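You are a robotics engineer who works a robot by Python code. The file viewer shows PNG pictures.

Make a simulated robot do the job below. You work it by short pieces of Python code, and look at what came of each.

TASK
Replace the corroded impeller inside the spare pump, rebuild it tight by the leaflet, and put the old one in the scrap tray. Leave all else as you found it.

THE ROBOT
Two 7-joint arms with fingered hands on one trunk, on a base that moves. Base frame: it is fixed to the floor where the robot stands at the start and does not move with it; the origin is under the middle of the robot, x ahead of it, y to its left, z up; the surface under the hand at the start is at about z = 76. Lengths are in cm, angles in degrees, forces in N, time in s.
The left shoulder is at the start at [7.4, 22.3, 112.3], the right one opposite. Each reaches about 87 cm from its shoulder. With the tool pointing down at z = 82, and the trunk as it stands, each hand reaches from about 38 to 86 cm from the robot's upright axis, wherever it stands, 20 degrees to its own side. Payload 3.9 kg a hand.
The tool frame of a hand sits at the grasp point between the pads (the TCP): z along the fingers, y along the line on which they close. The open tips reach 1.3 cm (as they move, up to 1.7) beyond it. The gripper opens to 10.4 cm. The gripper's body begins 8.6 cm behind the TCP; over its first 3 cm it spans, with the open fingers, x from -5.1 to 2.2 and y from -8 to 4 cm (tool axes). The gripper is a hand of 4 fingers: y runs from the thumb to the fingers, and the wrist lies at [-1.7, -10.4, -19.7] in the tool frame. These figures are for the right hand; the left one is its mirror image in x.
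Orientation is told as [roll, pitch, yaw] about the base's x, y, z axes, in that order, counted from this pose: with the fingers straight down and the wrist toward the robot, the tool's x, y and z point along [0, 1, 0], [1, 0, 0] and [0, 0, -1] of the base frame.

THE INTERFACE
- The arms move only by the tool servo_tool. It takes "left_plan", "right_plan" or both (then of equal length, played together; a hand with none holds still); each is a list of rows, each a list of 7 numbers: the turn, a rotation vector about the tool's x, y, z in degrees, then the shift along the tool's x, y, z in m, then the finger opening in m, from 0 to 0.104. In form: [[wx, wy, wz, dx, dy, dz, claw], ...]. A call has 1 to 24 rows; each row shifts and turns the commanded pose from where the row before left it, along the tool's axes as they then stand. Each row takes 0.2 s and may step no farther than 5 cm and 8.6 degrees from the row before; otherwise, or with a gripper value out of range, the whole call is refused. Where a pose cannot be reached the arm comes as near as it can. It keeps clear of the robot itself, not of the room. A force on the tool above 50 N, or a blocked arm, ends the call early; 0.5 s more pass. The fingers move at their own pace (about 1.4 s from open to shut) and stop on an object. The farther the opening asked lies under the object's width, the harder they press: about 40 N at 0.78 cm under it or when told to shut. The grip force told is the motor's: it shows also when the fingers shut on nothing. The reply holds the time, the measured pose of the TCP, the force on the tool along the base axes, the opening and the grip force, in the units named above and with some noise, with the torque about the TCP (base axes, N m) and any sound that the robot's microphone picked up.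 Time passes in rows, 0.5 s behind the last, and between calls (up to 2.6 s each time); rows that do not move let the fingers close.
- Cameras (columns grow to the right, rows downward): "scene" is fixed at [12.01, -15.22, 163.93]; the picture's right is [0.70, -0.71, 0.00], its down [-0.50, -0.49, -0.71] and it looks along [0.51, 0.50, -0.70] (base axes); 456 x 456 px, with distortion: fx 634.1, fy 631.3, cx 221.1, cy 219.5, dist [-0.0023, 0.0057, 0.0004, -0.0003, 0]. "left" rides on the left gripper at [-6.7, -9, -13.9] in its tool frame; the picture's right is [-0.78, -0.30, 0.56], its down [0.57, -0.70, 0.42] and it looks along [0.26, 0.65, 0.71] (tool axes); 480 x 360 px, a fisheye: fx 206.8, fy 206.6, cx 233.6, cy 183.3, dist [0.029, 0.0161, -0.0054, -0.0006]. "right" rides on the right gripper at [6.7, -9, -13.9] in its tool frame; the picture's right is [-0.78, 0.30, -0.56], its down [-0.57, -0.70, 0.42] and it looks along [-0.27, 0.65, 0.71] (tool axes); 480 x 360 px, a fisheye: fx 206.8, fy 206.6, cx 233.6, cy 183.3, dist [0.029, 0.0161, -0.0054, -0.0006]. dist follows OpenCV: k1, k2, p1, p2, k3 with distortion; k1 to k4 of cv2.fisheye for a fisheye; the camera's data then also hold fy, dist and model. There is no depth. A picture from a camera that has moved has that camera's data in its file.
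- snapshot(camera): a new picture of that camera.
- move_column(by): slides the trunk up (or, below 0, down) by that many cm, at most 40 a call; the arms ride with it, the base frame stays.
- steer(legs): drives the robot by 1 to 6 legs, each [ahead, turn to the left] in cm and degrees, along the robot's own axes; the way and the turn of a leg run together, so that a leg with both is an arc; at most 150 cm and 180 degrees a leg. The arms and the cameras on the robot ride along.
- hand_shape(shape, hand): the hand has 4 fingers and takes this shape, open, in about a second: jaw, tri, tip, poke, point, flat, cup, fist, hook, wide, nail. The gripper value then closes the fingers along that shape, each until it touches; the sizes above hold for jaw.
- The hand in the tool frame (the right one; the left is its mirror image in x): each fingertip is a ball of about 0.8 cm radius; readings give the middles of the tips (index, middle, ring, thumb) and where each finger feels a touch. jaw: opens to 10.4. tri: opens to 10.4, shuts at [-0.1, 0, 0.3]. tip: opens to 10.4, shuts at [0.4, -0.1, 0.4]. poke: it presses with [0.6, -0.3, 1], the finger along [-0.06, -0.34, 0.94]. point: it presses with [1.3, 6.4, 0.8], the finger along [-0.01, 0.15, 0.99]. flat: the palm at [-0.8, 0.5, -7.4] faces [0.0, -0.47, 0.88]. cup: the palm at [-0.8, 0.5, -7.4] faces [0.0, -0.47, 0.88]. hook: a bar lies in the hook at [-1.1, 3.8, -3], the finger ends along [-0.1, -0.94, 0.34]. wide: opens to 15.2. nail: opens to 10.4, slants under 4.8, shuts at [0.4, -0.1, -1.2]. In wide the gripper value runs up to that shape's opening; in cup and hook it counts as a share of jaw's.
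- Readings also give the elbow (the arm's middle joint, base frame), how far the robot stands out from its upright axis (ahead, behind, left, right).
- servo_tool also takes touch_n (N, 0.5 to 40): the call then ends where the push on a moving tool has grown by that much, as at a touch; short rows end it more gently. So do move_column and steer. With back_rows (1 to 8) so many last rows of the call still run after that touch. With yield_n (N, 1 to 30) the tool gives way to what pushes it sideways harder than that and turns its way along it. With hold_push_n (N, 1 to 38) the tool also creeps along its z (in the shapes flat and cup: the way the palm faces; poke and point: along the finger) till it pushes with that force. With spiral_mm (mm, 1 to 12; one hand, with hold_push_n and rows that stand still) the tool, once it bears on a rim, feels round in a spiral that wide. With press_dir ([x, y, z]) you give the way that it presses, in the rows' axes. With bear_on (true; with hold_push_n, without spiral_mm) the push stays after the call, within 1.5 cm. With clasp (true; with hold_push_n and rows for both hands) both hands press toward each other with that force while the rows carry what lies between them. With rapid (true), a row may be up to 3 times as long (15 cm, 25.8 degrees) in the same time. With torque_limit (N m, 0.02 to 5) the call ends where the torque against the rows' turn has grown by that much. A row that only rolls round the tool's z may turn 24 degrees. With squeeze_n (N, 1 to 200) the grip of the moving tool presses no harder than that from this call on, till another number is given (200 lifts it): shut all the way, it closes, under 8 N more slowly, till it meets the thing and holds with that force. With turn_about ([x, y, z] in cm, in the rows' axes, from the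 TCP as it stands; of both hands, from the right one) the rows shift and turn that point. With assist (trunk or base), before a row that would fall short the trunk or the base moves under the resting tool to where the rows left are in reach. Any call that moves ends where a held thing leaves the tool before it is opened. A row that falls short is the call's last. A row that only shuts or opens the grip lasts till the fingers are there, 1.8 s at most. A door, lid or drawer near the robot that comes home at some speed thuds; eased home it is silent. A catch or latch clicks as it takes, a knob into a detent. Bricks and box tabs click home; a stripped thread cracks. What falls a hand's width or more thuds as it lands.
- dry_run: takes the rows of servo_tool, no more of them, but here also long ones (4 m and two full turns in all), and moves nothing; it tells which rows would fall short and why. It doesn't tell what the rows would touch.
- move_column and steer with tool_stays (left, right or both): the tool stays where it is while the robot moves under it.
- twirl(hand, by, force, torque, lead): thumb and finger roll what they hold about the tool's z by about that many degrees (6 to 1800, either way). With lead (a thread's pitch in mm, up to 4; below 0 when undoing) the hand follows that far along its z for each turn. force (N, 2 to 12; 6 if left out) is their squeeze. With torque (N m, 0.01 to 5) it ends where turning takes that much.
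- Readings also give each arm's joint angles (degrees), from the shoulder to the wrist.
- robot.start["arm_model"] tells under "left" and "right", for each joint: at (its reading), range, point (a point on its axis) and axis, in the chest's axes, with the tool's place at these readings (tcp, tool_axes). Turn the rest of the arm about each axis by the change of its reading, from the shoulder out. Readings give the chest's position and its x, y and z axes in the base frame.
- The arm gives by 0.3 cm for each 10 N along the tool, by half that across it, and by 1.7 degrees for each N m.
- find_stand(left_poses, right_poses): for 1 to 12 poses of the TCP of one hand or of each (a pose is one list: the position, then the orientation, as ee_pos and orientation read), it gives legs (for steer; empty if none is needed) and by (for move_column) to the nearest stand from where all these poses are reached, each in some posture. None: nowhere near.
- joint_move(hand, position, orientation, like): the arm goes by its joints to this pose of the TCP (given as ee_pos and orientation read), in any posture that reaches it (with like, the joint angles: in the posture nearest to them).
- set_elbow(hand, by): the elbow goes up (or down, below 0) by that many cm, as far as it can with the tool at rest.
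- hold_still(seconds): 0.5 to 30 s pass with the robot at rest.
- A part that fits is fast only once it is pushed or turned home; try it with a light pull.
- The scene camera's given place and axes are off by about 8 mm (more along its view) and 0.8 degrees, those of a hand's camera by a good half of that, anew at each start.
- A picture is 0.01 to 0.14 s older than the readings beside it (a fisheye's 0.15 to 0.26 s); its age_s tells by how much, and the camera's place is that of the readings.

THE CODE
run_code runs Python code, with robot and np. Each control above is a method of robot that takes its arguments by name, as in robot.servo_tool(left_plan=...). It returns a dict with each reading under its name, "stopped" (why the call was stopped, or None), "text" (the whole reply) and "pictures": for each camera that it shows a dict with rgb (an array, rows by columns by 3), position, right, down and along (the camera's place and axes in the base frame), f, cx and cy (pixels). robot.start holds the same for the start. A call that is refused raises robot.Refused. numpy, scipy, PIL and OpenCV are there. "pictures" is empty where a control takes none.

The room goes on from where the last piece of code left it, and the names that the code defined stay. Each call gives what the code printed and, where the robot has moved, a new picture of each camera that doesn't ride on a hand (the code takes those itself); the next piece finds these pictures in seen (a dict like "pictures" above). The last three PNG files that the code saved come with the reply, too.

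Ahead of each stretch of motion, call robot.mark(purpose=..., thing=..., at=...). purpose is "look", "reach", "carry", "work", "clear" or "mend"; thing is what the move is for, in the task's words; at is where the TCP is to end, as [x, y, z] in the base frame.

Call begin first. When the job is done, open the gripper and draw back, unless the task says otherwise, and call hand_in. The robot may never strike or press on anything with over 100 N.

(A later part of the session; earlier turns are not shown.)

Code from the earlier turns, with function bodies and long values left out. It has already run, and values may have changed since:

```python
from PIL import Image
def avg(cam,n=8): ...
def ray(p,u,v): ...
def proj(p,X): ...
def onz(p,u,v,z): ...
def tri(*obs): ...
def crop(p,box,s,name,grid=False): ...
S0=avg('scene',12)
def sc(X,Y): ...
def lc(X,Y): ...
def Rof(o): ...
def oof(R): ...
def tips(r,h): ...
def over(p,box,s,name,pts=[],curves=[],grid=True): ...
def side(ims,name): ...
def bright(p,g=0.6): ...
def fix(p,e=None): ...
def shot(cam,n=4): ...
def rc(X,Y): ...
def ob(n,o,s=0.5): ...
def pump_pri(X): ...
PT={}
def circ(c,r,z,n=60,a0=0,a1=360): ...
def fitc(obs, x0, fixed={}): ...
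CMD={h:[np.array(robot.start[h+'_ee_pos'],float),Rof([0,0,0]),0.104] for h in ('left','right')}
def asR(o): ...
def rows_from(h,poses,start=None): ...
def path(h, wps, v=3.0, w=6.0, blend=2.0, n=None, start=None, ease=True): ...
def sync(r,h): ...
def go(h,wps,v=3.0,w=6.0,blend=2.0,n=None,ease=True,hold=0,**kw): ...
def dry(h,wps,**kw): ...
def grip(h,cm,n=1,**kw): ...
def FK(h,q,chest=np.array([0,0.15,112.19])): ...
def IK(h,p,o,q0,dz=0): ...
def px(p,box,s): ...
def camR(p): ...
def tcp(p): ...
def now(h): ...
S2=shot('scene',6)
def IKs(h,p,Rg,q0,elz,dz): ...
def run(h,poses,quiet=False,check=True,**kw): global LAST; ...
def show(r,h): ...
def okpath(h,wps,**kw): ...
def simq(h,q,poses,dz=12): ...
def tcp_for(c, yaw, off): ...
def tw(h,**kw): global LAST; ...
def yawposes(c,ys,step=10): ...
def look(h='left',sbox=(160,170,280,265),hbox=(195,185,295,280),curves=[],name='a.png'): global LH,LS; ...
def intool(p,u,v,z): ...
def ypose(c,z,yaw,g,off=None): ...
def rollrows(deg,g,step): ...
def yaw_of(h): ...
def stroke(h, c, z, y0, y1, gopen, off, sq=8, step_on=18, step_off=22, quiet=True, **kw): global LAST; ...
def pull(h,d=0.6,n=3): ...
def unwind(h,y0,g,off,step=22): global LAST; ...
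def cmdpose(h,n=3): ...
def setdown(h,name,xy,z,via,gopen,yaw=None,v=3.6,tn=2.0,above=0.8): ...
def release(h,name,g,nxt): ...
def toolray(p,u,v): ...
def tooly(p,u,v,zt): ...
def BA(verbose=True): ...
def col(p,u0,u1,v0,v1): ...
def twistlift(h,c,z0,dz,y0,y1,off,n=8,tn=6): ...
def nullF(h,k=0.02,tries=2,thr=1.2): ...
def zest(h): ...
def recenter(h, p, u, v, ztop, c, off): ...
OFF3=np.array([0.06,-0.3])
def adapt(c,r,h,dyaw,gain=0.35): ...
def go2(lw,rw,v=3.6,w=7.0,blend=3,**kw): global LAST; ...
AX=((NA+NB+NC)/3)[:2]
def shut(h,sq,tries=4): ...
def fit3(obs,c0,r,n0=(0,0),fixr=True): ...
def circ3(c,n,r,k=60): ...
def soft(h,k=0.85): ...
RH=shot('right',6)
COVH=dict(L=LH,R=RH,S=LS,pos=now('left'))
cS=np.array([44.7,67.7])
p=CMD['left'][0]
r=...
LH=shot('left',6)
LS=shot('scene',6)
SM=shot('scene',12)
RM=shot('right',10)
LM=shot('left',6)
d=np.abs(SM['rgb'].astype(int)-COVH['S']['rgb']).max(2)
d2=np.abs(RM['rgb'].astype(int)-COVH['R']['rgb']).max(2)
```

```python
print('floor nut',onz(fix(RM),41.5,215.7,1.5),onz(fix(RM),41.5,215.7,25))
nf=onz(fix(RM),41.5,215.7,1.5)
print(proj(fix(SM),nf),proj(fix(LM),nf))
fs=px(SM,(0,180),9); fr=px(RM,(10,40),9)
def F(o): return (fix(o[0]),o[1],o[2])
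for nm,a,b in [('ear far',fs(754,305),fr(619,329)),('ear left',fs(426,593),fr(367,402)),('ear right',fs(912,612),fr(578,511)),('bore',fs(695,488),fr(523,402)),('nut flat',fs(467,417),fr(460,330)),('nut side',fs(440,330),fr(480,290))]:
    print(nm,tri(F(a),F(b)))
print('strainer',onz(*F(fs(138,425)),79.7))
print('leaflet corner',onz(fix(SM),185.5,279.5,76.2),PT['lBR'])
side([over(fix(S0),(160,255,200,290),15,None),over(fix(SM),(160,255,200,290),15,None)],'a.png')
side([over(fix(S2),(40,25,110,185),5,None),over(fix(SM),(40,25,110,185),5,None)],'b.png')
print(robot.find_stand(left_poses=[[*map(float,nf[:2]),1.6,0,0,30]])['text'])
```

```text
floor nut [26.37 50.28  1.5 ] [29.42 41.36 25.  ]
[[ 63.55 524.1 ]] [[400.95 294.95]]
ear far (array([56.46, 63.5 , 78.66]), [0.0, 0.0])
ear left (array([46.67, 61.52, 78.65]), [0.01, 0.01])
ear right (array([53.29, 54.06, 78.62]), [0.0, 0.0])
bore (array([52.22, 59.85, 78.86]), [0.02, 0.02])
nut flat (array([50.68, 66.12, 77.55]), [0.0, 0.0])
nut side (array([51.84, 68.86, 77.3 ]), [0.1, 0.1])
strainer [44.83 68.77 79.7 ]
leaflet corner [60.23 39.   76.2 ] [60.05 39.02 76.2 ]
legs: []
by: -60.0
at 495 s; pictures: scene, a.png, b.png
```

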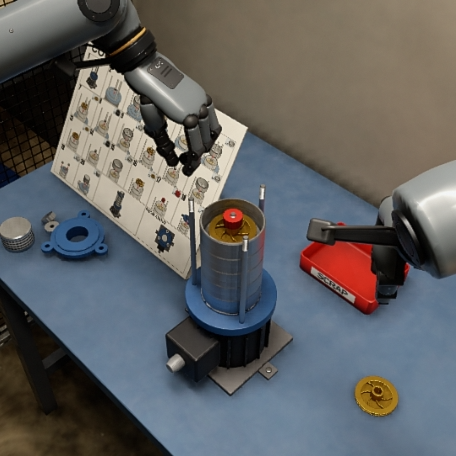

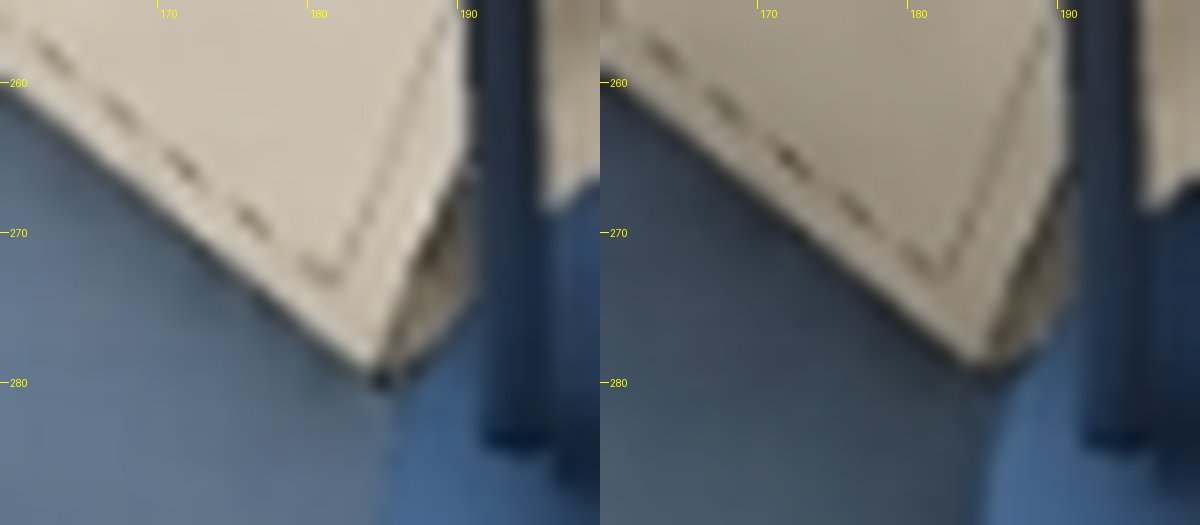

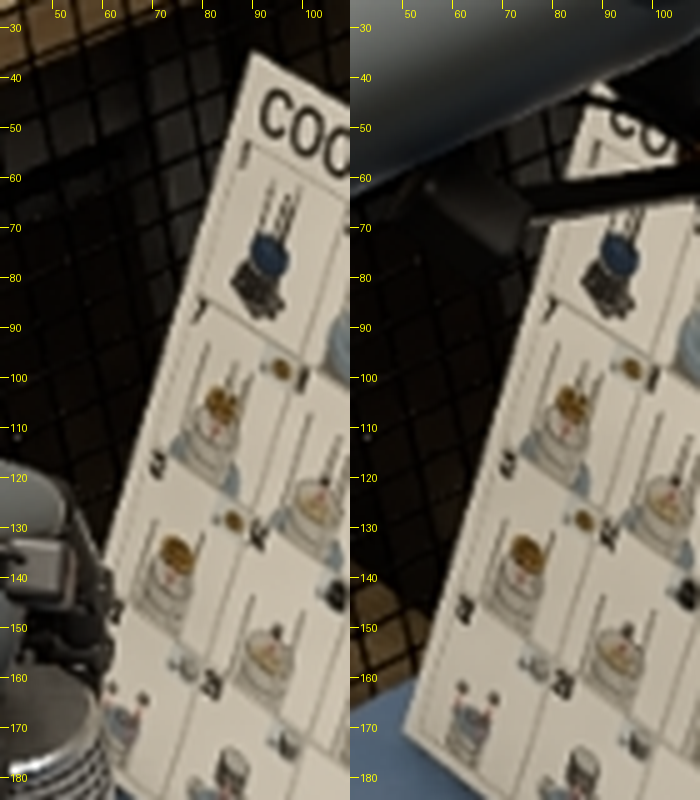

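```python
fs=px(SM,(180,170),9); SP0=SM
print('red top',fitc([fs(386,408),fs(567,408),fs(476,345),fs(476,471)],[*AX,1.35,105.3],{0:AX[0],1:AX[1]}))
print('chamber top',fitc([fs(182,465),fs(769,465),fs(476,254),fs(476,680)],[*AX,4.4,104.2],{0:AX[0],1:AX[1]}))
print('imp rim',fitc([fs(258,545),fs(692,545),fs(350,420),fs(600,420)],[*AX,3.2,102.5],{0:AX[0],1:AX[1]}))
t=tcp_for(AX,-100,OFF3)
robot.mark(purpose='reach',thing='red shaft nut',at=[*map(float,t),105.05])
r=robot.hand_shape(shape='tri',hand='left'); LAST=r; CMD['left'][2]=0.104; soft('left',1.0)
r=go('left',[([*t,111],-100,3.6),([*t,108.2],-100,3.5)],v=2.2,blend=1.5,hold=1,squeeze_n=8)
look(curves=[circ(AX,1.35,105.3,24),circ(AX,4.4,104.2)],sbox=(180,150,290,275),hbox=(185,170,315,295))
```

```text
red top (array([ 56.53,  24.68,   1.34, 105.31]), array([-0.01,  0.02, -0.01, -0.  ]))
chamber top (array([ 56.53,  24.68,   4.44, 104.21]), array([-0.08, -0.03,  0.05,  0.05]))
imp rim (array([ 56.53,  24.68,   3.29, 102.39]), array([-0.05,  0.05, -0.06,  0.06]))
left t 498.6 stop: None pos [56.25, 24.42, 108.51] ori [0.1, 0.1, -100.0] F [-0.3, 0.7, 0.2] T [0.0, 0.0, -0.02] w 3.46 gf 0.1 | cmd [ 56.42  24.39 108.2 ] | settled [ 56.26  24.39 108.34] | q [ 51  63 -29  91 112 -95 -62]
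at 499 s; pictures: scene, a.png
```

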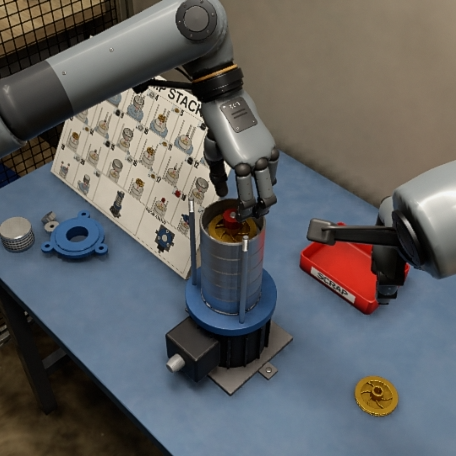

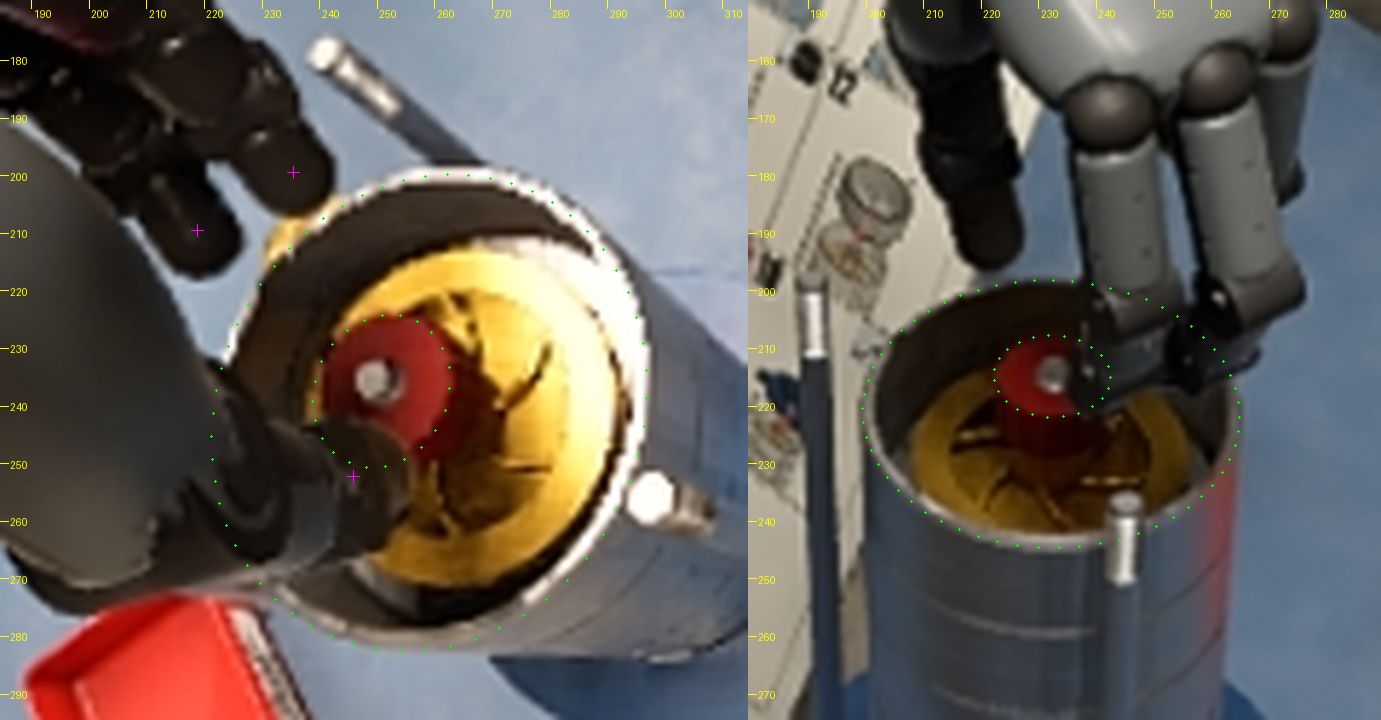

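```python
soft('left'); CMD['left'][1]=Rof([0,0,-100])
recenter('left',LH,251.0,237.3,105.31,AX,OFF3)
cR=AX.copy(); t=tcp_for(cR,-100,OFF3)
r=go('left',[([*t,107.0],),([*t,105.0],)],v=0.9,blend=0.3,touch_n=3)
LR0=shot('left'); SR0=shot('scene')
if not r['stopped']:
    robot.mark(purpose='work',thing='red shaft nut',at=[*map(float,t),105.4])
    turnsR=0
    for k in range(3):
        r=stroke('left',cR,105.0+0.1*turnsR,-100,15,3.2,OFF3,sq=9 if k==0 else 7,step_on=13 if k==0 else 18); turnsR+=115/360
        if r['stopped'] or np.hypot(*r['left_wrist_force'][:2])>9: break
        cR=adapt(cR,r,'left',115)
LH=shot('left'); LS=shot('scene'); RH=shot('right')
side([over(fix(SP0),(195,195,270,250),7,None),over(fix(LS),(195,195,270,250),7,None),over(fix(LH),(205,190,290,265),5,None)],'a.png')
side([over(fix(RM),(95,70,170,125),9,None),over(fix(RH),(95,70,170,125),9,None)],'b.png')
```

```text
in tool [ 0.18 -0.33  3.12] tcp by sight [56.29 24.38] cmd [ 56.28  24.4  108.39] read [56.25, 24.42, 108.51]
left t 500.4 stop: None pos [56.6, 24.39, 104.82] ori [0.1, 0.1, -100.0] F [0.9, 0.4, 0.2] T [-0.03, 0.0, 0.01] w 3.45 gf 0.0 | cmd [ 56.42  24.39 105.  ] | settled [ 56.45  24.38 104.84] | q [ 48  61 -30  90 110 -92 -65]
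   > left_touch: [-, [1.32, 3.71, 0.53], -, -]
t 503.6 [56.86, 24.65, 104.81] 14.7 F [-3.3, 3.2, 0.7] w 1.46 touch [[-0.49, 0.8, 0.41], [0.65, 0.64, 0.35], None, [0.15, -1.68, 0.33]] [ 37  72 -38 126  44 -83  72]
t 510.3 [56.71, 24.74, 104.94] 15.2 F [-3.5, -0.3, 1.8] w 1.56 touch [[-0.5, 0.82, 0.41], [0.67, 0.73, 0.3], None, [0.1, -1.47, 0.31]] [ 38  73 -40 126  44 -82  74]
t 516.1 [56.89, 24.63, 104.96] 15.0 F [-1.5, -1.4, -0.4] w 1.66 touch [[-0.62, 0.81, 0.41], [0.8, 0.62, 0.35], None, [0.02, -1.57, 0.29]] [ 39  74 -41 126  45 -81  74]
at 516 s; pictures: scene, a.png, b.png
```

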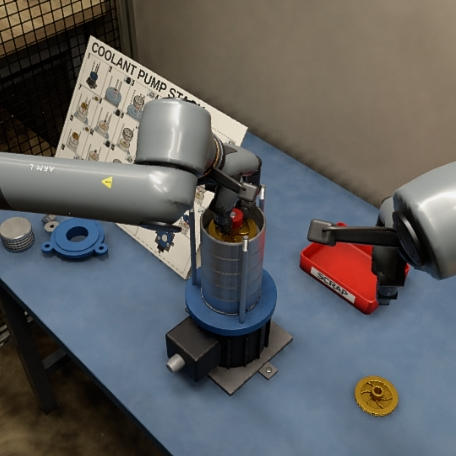

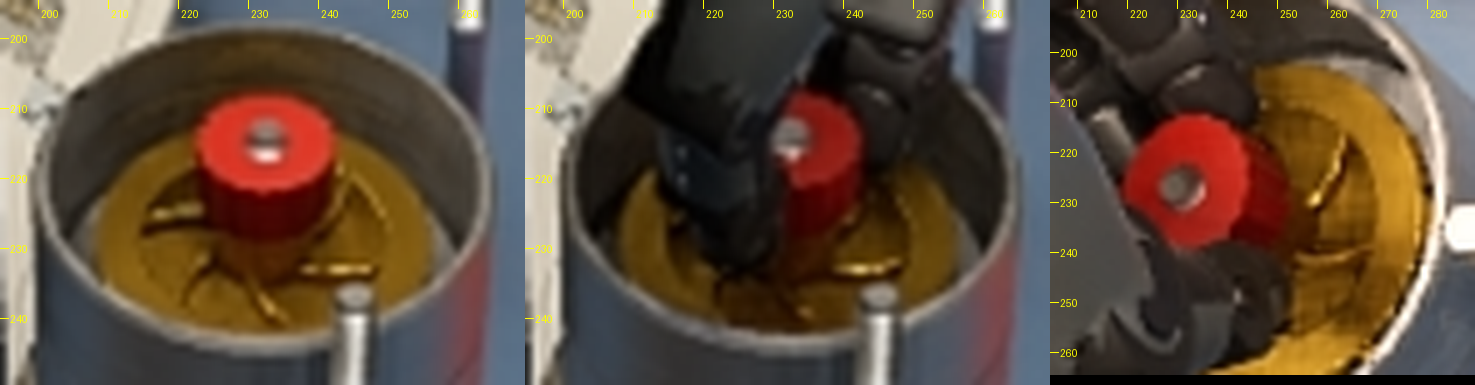

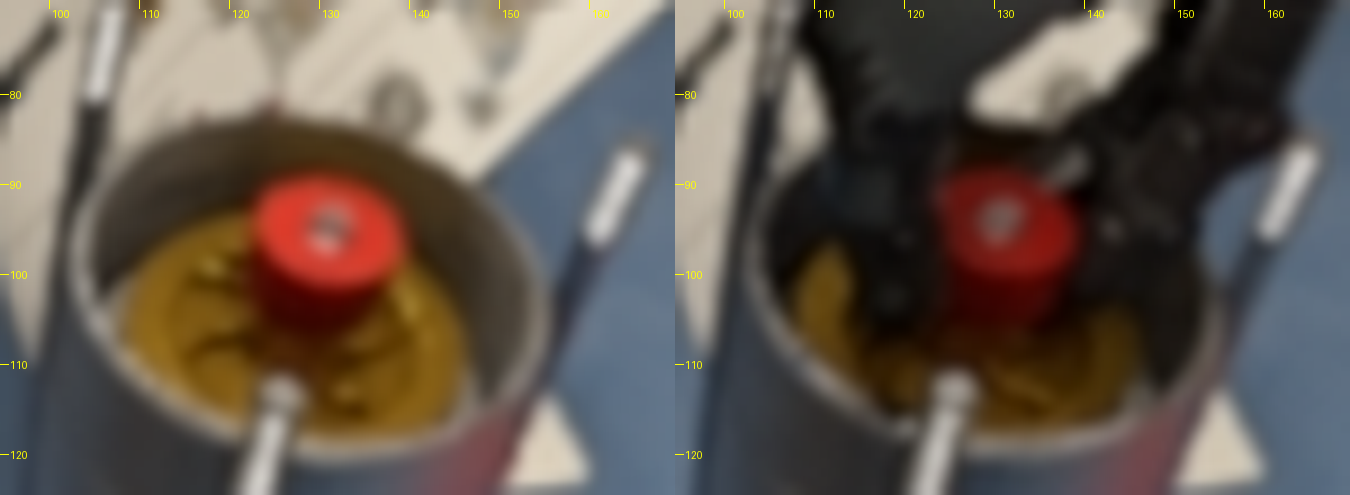

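```python
def redprof(p):
    a=p['rgb'][203:233,235:239].astype(float); return np.round((a[...,0]-a[...,1]).mean(1)).astype(int)
def redtop(p):
    a=redprof(p).astype(float); hi=a[7:10].mean(); lo=a[:2].mean(); return 203+8-np.clip((a[:8]-lo)/(hi-lo),0,1).sum()
print(redprof(SP0),redtop(SP0)); print(redprof(LS),redtop(LS))
for k in range(9):
    r=stroke('left',cR,105.15+0.1*turnsR,-100,15,3.1,OFF3,sq=7); turnsR+=115/360
    if r['stopped'] or np.hypot(*r['left_wrist_force'][:2])>9: break
    cR=adapt(cR,r,'left',115)
    print('   ',round(turnsR,2),round((redtop(SP0)-redtop(shot('scene',3)))/5.3,3))
look(sbox=(195,190,270,255),hbox=(205,190,290,265))
```

```text
[ 18  18  16  18  30  60 104 142 156 154 142 133 130 136 146 155 157 146
 122  92  72  63  60  58  55  50  44  40  38  37] 209.01005025125627
[  1   2   3   7  20  50  80  99 104  99  91  85  87  95 106 112 112 104
  92  79  71  66  62  57  51  43  36  33  31  30] 208.47394957983192
t 522.2 [56.86, 24.66, 105.13] 15.1 F [-1.5, -1.2, -1.3] w 1.52 touch [[-0.4, 0.83, 0.46], [0.82, 0.59, 0.33], None, [0.02, -1.59, 0.27]] [ 40  74 -42 126  46 -82  74]
    1.28 0.133
t 527.8 [56.66, 24.77, 105.06] 14.9 F [-0.5, 1.9, 1.9] w 1.53 touch [[-0.66, 0.83, 0.47], [0.66, 0.7, 0.43], None, [-0.06, -1.62, 0.32]] [ 41  76 -43 127  46 -80  75]
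    1.6 0.175
t 533.6 [56.68, 24.8, 105.1] 15.0 F [-2.0, 1.8, -0.2] w 1.55 touch [[-0.64, 0.73, 0.42], [0.64, 0.73, 0.28], None, [-0.08, -1.61, 0.3]] [ 42  76 -44 127  46 -80  76]
    1.92 0.201
t 539.2 [56.77, 24.61, 105.27] 14.9 F [-1.7, 0.3, -0.3] w 1.58 touch [[-0.54, 0.9, 0.39], [0.76, 0.75, 0.43], None, [0.13, -1.51, 0.31]] [ 44  78 -47 127  48 -78  77]
    2.24 0.256
t 545.1 [56.73, 24.53, 105.29] 15.0 F [-1.1, 0.8, 0.5] w 1.49 touch [[-0.5, 0.9, 0.47], [0.79, 0.66, 0.46], None, [0.19, -1.45, 0.31]] [ 45  78 -48 127  48 -78  77]
    2.56 0.249
t 550.7 [56.51, 24.53, 105.15] 15.1 F [-2.0, -0.3, 1.1] w 1.46 touch [[-0.45, 0.84, 0.44], [0.86, 0.88, 0.38], None, [0.11, -1.4, 0.29]] [ 46  79 -50 128  48 -77  78]
    2.88 0.309
t 556.6 [56.86, 24.56, 105.31] 15.2 F [3.4, -0.2, -0.1] w 1.52 touch [[-0.51, 0.79, 0.47], [0.8, 0.73, 0.38], None, [-0.01, -1.7, 0.31]] [ 49  80 -52 128  49 -76  79]
    3.19 0.353
t 562.5 [56.63, 24.57, 105.27] 15.0 F [-0.1, -0.5, -0.1] w 1.66 touch [[-0.36, 0.91, 0.36], [0.79, 0.66, 0.4], None, [-0.01, -1.56, 0.27]] [ 48  80 -51 128  49 -77  78]
    3.51 0.409
t 568.3 [56.71, 24.58, 105.3] 15.2 F [-1.9, -0.1, -0.6] w 1.67 touch [[-0.41, 0.88, 0.29], [0.75, 0.76, 0.34], None, [0.09, -1.46, 0.26]] [ 50  80 -53 128  49 -76  79]
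    3.83 0.436
at 568 s; pictures: scene, a.png
```

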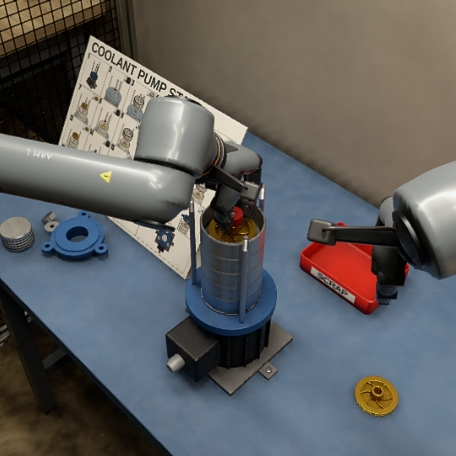

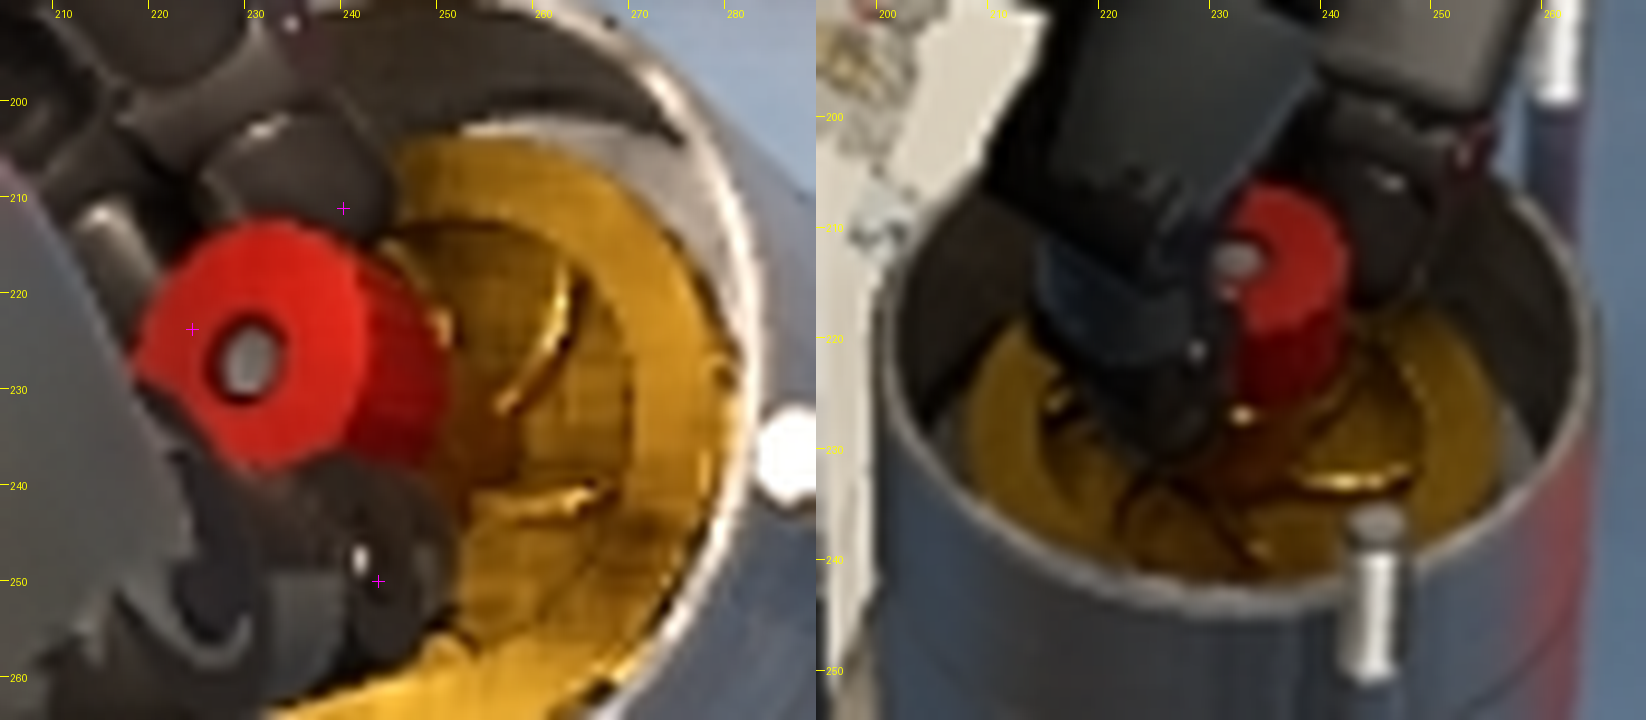

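```python
for k in range(3):
    r=stroke('left',cR,105.15+0.1*turnsR,-100,15,3.1,OFF3,sq=7); turnsR+=115/360
    if r['stopped'] or np.hypot(*r['left_wrist_force'][:2])>9: break
    cR=adapt(cR,r,'left',115)
    print('   ',round(turnsR,2),round((redtop(SP0)-redtop(shot('scene',3)))/5.3,3))
r=go('left',[(CMD['left'][0]+[0,0,2.6],)],v=0.25,ease=False,touch_n=5,squeeze_n=8)
look(sbox=(195,180,270,255),hbox=(205,190,300,275))
```

```text
t 574.3 [56.75, 24.53, 105.32] 15.3 F [1.2, -3.0, 2.2] w 1.44 touch [[-0.42, 0.89, 0.46], [0.79, 0.83, 0.37], None, [0.02, -1.56, 0.26]] [ 51  82 -54 128  49 -76  80]
    4.15 0.442
t 580.2 [56.82, 24.74, 105.39] 15.4 F [1.7, 0.4, 0.8] w 1.59 touch [[-0.46, 0.81, 0.45], [0.77, 0.63, 0.43], None, [0.06, -1.61, 0.34]] [ 51  82 -56 128  49 -75  80]
    4.47 0.504
t 586.2 [56.83, 24.76, 105.41] 15.3 F [0.2, 0.2, 1.0] w 1.5 touch [[-0.5, 0.77, 0.42], [0.67, 0.79, 0.28], None, [0.1, -1.62, 0.31]] [ 52  81 -56 128  48 -75  80]
    4.79 0.552
left t 588.8 stop: None pos [56.92, 24.76, 108.09] ori [0.0, -0.2, 15.3] F [0.4, 0.0, 0.3] T [-0.02, 0.03, 0.0] w 1.6 gf 5.6 | cmd [ 56.71  24.64 108.2 ] | settled [ 56.87  24.64 107.95] | q [ 54  82 -54 128  53 -77  79]
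   > left_touch: [[-0.5, 0.84, 0.38], [0.7, 0.67, 0.3], -, [0.02, -1.66, 0.27]]
at 589 s; pictures: scene, a.png
```

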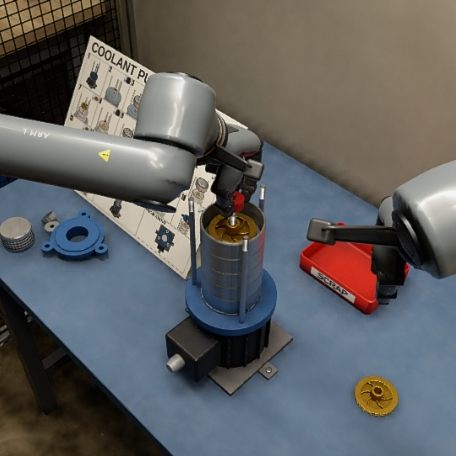

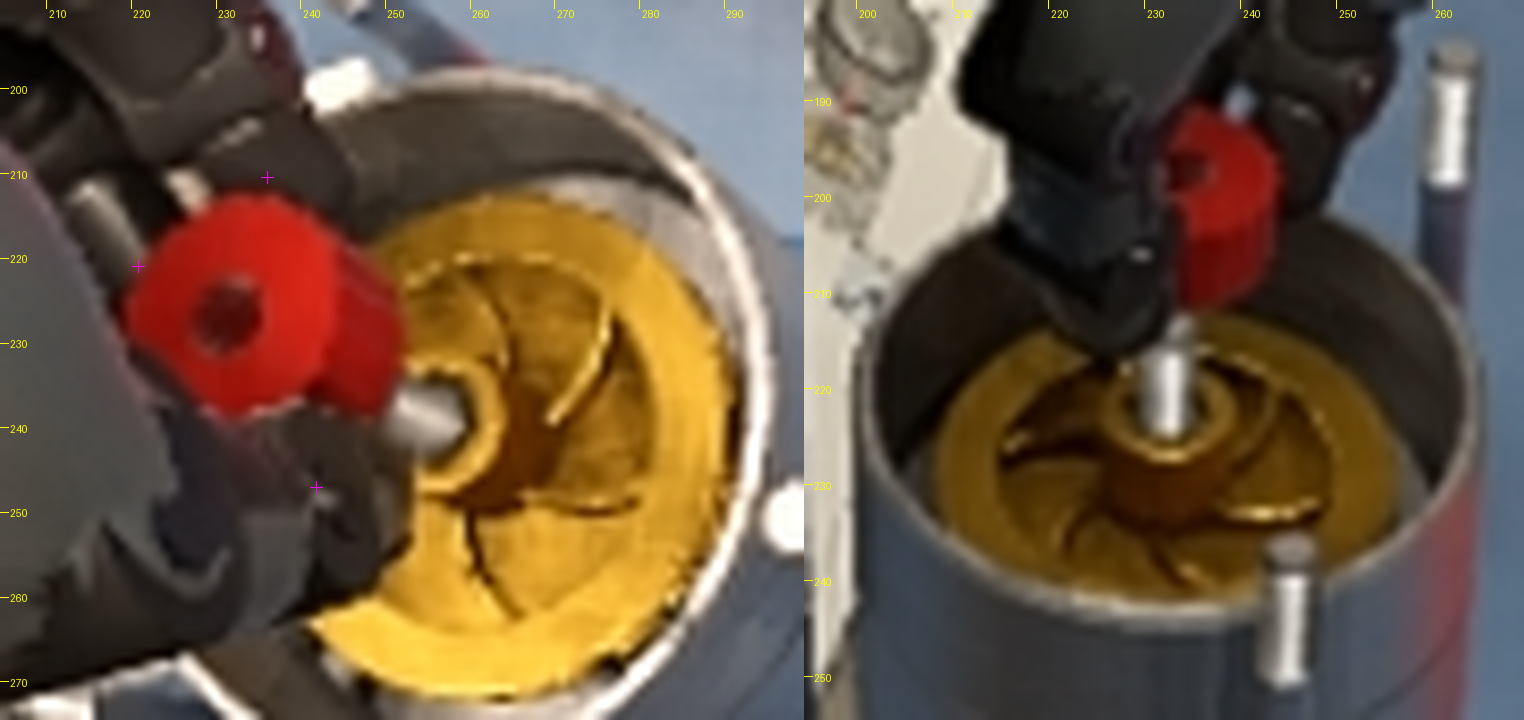

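```python
PIC_R=LH; SP1=LS
p=CMD['left'][0]
r=setdown('left','red shaft nut',[41.5,54],77.15,[(p+[0,0,3.5],),([48,38,110],5),([42,52,92],0)],3.6,v=3.2,above=1.0)
LH=shot('left',6); LS=shot('scene',8); RH=shot('right',8); SP2=LS; RP2=RH
Image.fromarray(LH['rgb']).resize((1200,900),Image.LANCZOS).save('a.png')
side([over(fix(LS),(195,192,270,250),11,None),over(fix(RH),(100,78,160,125),12,None)],'b.png')
```

```text
left t 594.1 stop: None pos [41.26, 53.95, 77.74] ori [-0.2, 0.1, 0.4] F [0.6, -0.2, -1.8] T [0.03, 0.01, -0.01] w 1.55 gf 5.7 | cmd [41.5  54.   78.15] | settled [41.36 53.95 77.72] | q [-24  48   8  99  55 -43  -9]
   > left_touch: [[-0.51, 0.86, 0.42], [0.64, 0.77, 0.36], -, [0.09, -1.54, 0.29]]
left t 595.5 stop: stopped in row 5 (left hand): the force on the tool changed by as much as was asked; the commanded pose now lies on the row's line, as far along as the tool got pos [41.3, 53.99, 77.36] ori [-0.2, 0.1, 0.3] F [0.0, -0.4, 0.1] T [-0.02, 0.0, 0.01] w 1.56 gf 6.3 | cmd [41.3  53.99 77.36] | settled [41.43 53.99 77.37] | q [-23  48   8  98  55 -42  -9]
   > left_touch: [[-0.6, 0.81, 0.54], [0.67, 0.81, 0.32], -, [0.13, -1.49, 0.26]]
   > stopped in row 5 (left hand): the force on the tool changed by as much as was asked; the commanded pose now lies on the row's line, as far along as the tool got
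at 596 s; pictures: scene, a.png, b.png
```

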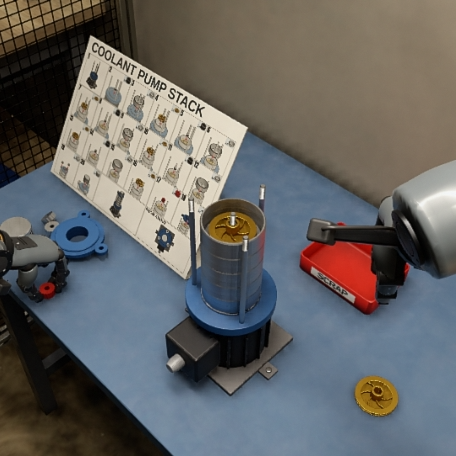

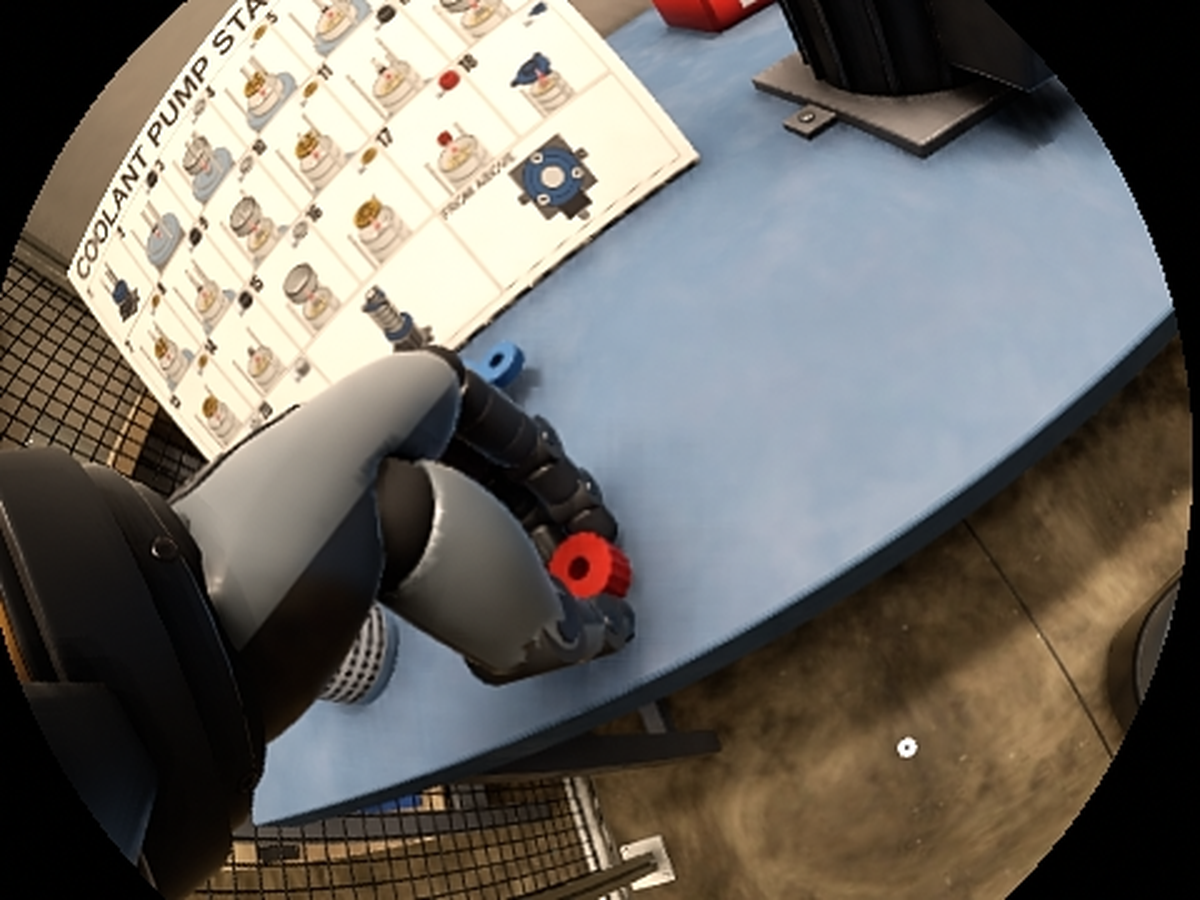

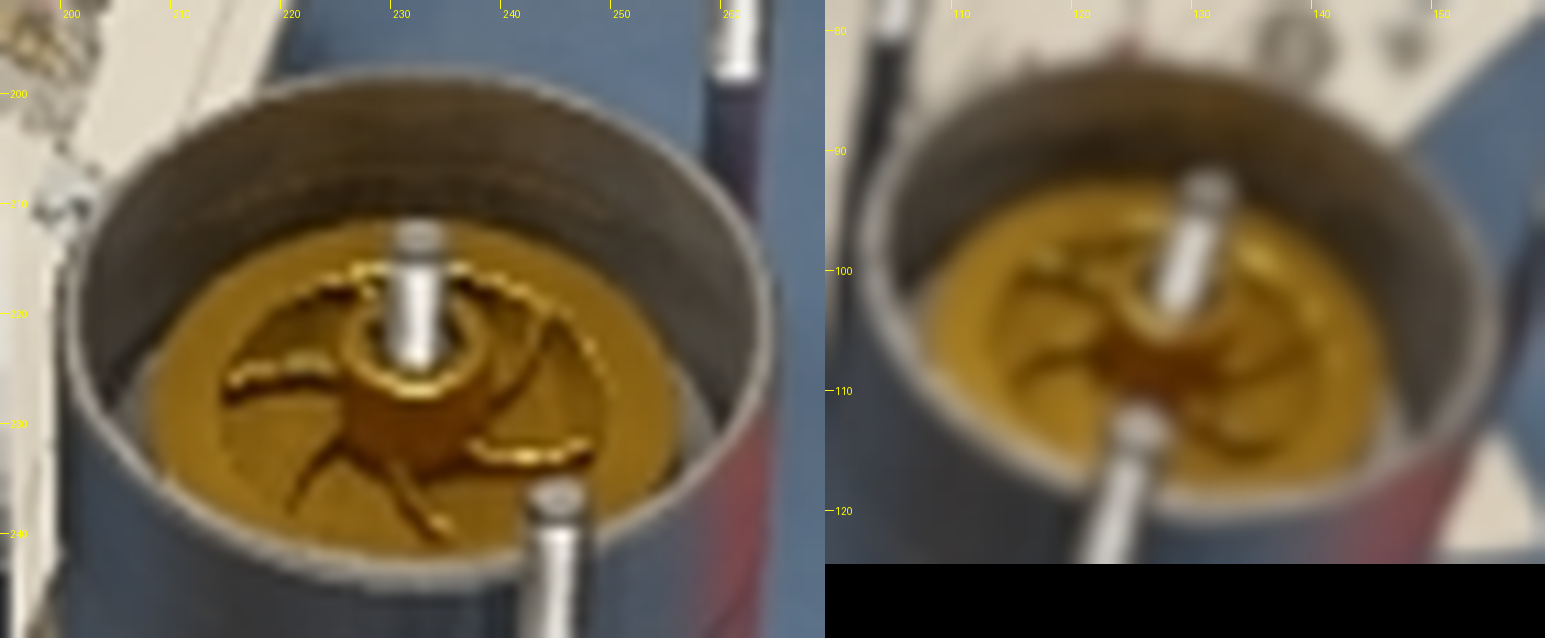

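```python
LFLOOR=LH
print('floor nut',tri((fix(LFLOOR),362.3,298.3),(fix(RM),41.5,215.7)),onz(fix(LFLOOR),362.3,298.3,1.5))
fs=px(SP2,(195,192),11); fr=px(RP2,(100,78),12); fl=px(PIC_R,(205,190),720/85)
fx={0:AX[0],1:AX[1]}
print('hub top',fitc([fs(342,340),fs(488,340),fs(415,397),fl(500,425),fl(440,355),fl(440,493)],[*AX,.9,103.8],fx))
print('hub base',fitc([fs(415,480),fl(558,450),fl(510,514)],[*AX,.9,102.4],{**fx,2:0.9}))
print('shroud outer',fitc([fs(152,420),fs(682,420),fs(330,228),fs(500,228),fl(530,188),fl(725,430),fl(480,700),fl(330,635),fl(660,255),fr(925-825,335),fr(1387-825,375)],[*AX,3.3,102.4],fx))
print('shroud inner',fitc([fs(219,410),fs(611,410),fs(370,266),fs(460,266),fl(480,254),fl(655,440),fl(500,633),fl(600,295)],[*AX,2.4,102.4],fx))
cv=[circ(AX,.9,103.8,24),circ(AX,3.3,102.5),circ(AX,2.45,102.5)]
side([over(fix(PIC_R),(235,205,300,278),12,None,curves=cv),over(fix(SP2),(200,200,265,250),11,None,curves=cv)],'a.png')
```

```text
floor nut (array([26.64, 50.22,  1.78]), [0.23, 0.23]) [26.85 50.27  1.5 ]
hub top (array([ 56.53,  24.68,   0.87, 103.77]), array([ 0.01,  0.04,  0.03, -0.07, -0.03,  0.02]))
hub base (array([ 56.53,  24.68,   0.9 , 102.27]), array([-0.01, -0.01,  0.05]))
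shroud outer (array([ 56.53,  24.68,   3.3 , 102.69]), array([-0.07,  0.05, -0.01,  0.06,  0.07, -0.05,  0.01, -0.07, -0.06,
        0.2 , -0.13]))
shroud inner (array([ 56.53,  24.68,   2.43, 102.78]), array([-0.04,  0.03, -0.03,  0.01,  0.02, -0.03,  0.09, -0.07]))
at 596 s; pictures: a.png
```

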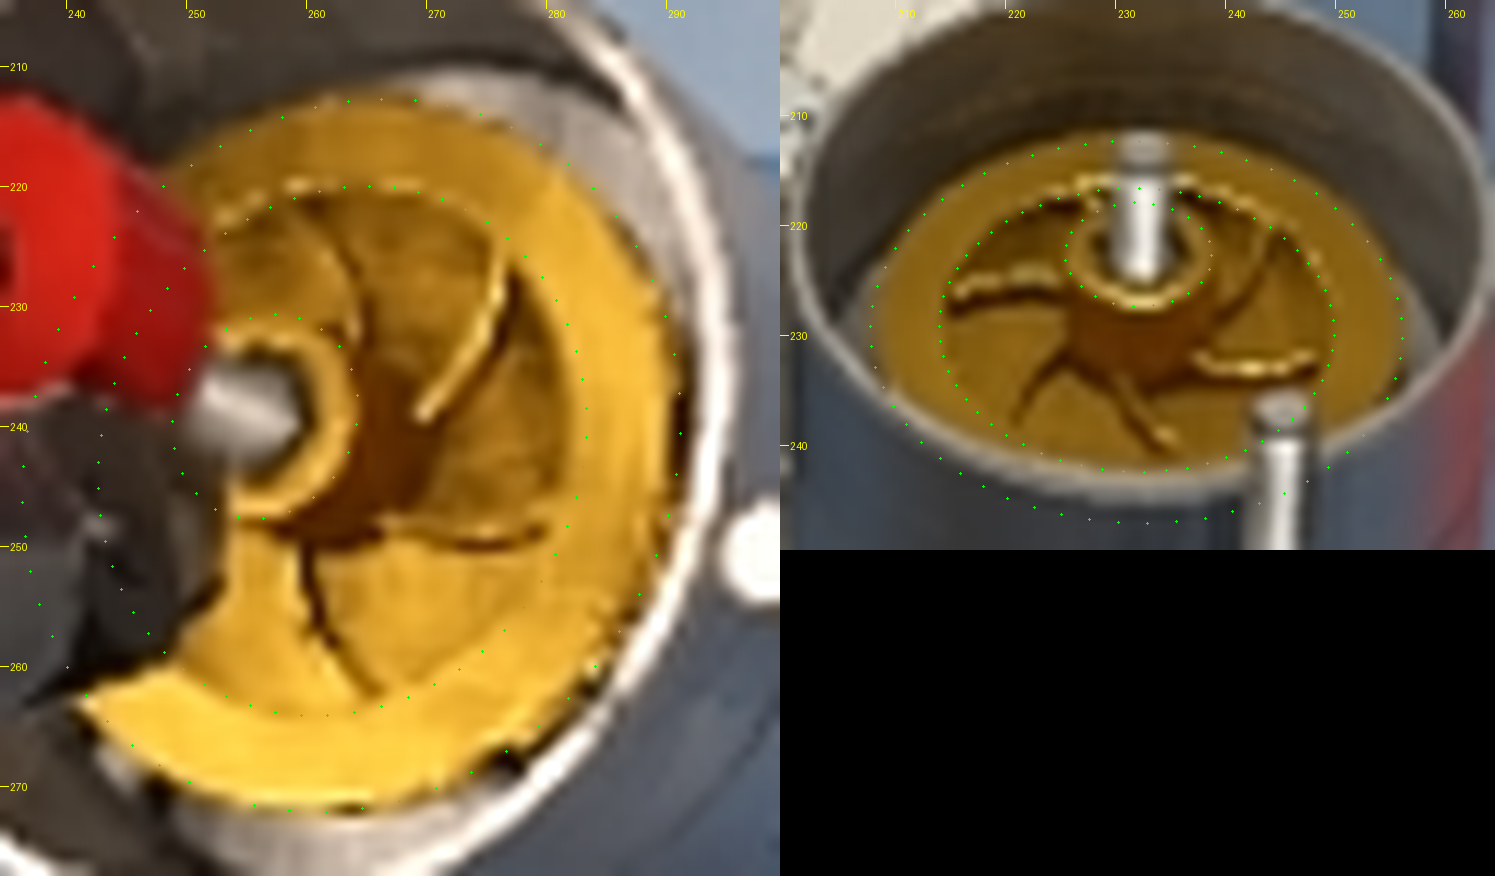

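```python
release('left','red shaft nut',3.6,None)
p=CMD['left'][0]
r=go('left',[(p+[0,0,6],),([44,49,92],-10)],v=3.4,quiet=True)
OFFN=np.array([-0.4,-0.15])
t=tcp_for(AX,-30,OFFN)
robot.mark(purpose='reach',thing='top impeller',at=[*map(float,t),103.0])
r=robot.hand_shape(shape='nail',hand='left'); LAST=r; CMD['left'][2]=0.104; print(r['left_fingertips'])
r=go('left',[([49,39,109],-25,3.0),([*t,111],-30,2.8),([*t,107.6],-30,2.8)],v=3.4,blend=2.5,hold=1)
print(r['left_fingertips'],r['left_elbow'])
look(curves=cv,sbox=(180,150,290,275),hbox=(185,170,315,295))
RH=shot('right',8); over(fix(RH),(80,20,200,130),9,'b.png',pts=tips(r,'left'))
```

```text
[[-1.2, 5.82, 0.37], [1.16, -0.36, -4.1], [2.98, -0.71, -5.46], [-0.02, -5.93, 0.13]]
left t 603.7 stop: None pos [56.95, 24.54, 107.46] ori [0.3, 0.0, -29.7] F [0.4, -0.8, 0.7] T [0.02, 0.02, -0.02] w 2.73 gf 0.1 | cmd [ 56.86  24.95 107.6 ] | settled [ 57.05  24.66 107.65] | q [ 29  70 -19 120  70 -71  16]
[[-0.88, 2.08, -1.17], [1.11, -0.45, -4.54], [2.98, -0.71, -5.46], [-0.14, -2.3, -1.24]] [19.29, 47.97, 117.01]
at 604 s; pictures: scene, a.png, b.png
```

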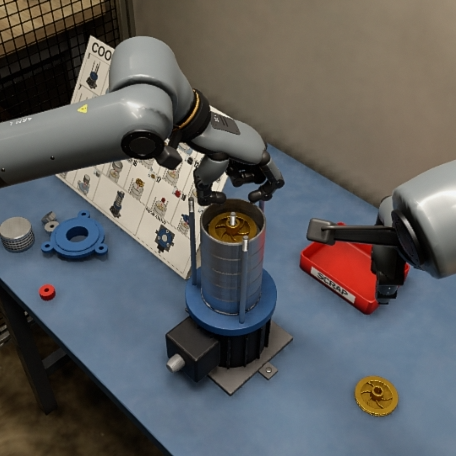

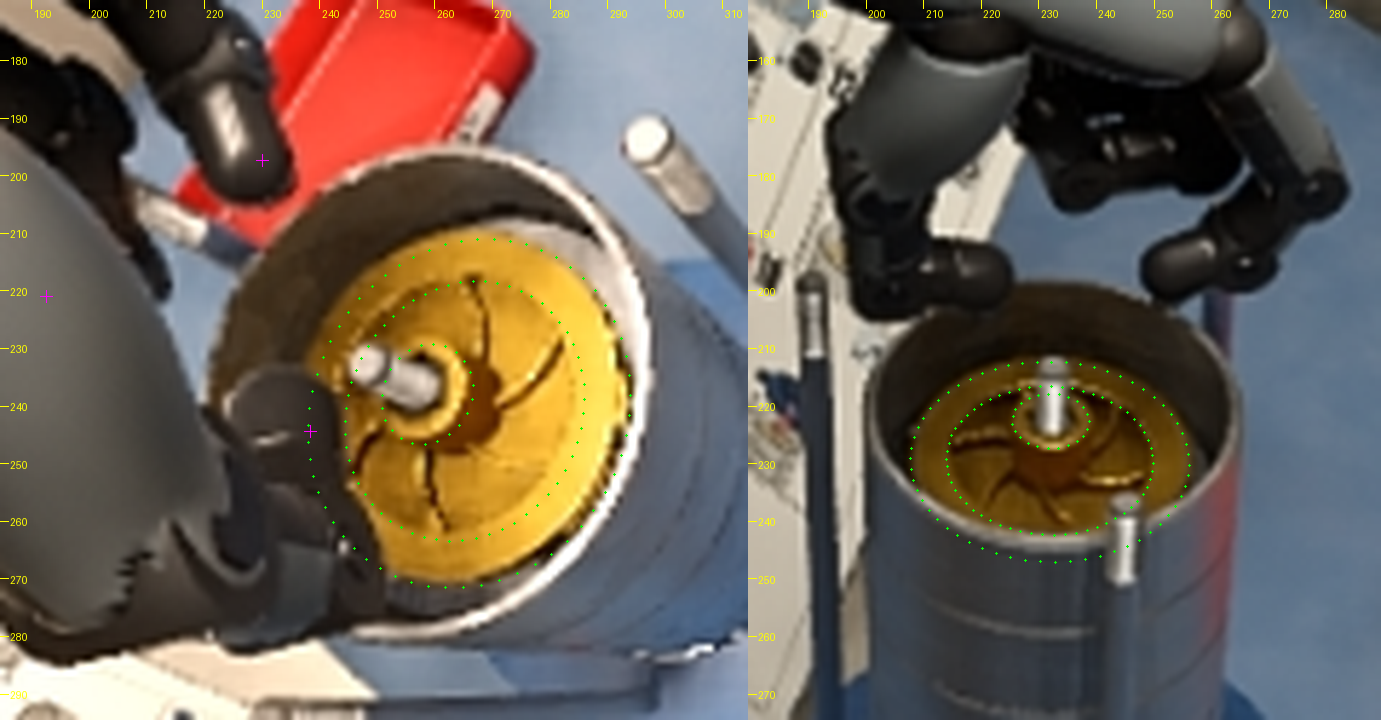

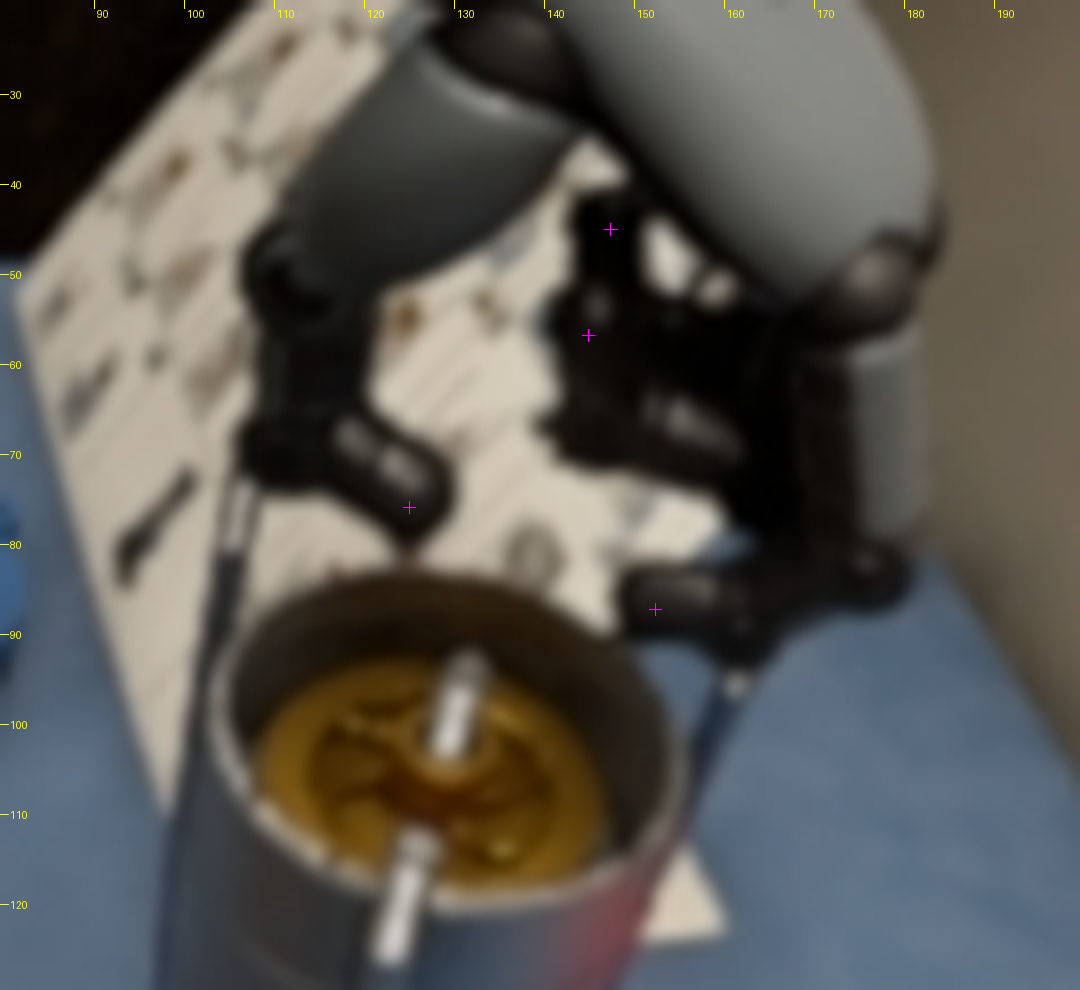

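```python
soft('left')
OFFC=np.array([0.0,-0.1])
t=tcp_for(AX,30,OFFC)
robot.mark(purpose='reach',thing='top chamber with its impeller',at=[*map(float,t),103.0])
r=go('left',[([*t,109.3],30,6)],w=7.5,quiet=True)
r=robot.hand_shape(shape='tri',hand='left'); LAST=r; CMD['left'][2]=0.104
r=go('left',[([*t,106.5],30,10.4)],v=1.5); print(r['left_fingertips'])
look(curves=[circ(AX,4.42,104.2)],sbox=(180,150,290,275),hbox=(185,160,325,305))
RH=shot('right',8); over(fix(RH),(70,20,200,150),7,'b.png',pts=tips(r,'left'),curves=[circ(AX,4.42,104.2)])
```

```text
left t 608.1 stop: None pos [56.87, 24.84, 106.17] ori [0.1, 0.0, 29.7] F [0.8, -0.1, 0.2] T [-0.03, -0.02, 0.04] w 9.63 gf 0.1 | cmd [ 56.61  24.73 106.5 ] | settled [ 56.93  24.96 106.25] | q [  37   61  -35  124   37 -100   81]
[[-1.25, 5.77, 0.37], [1.08, 5.92, 0.45], [2.98, -0.71, -5.46], [0.03, -6.02, 0.13]]
at 609 s; pictures: scene, a.png, b.png
```

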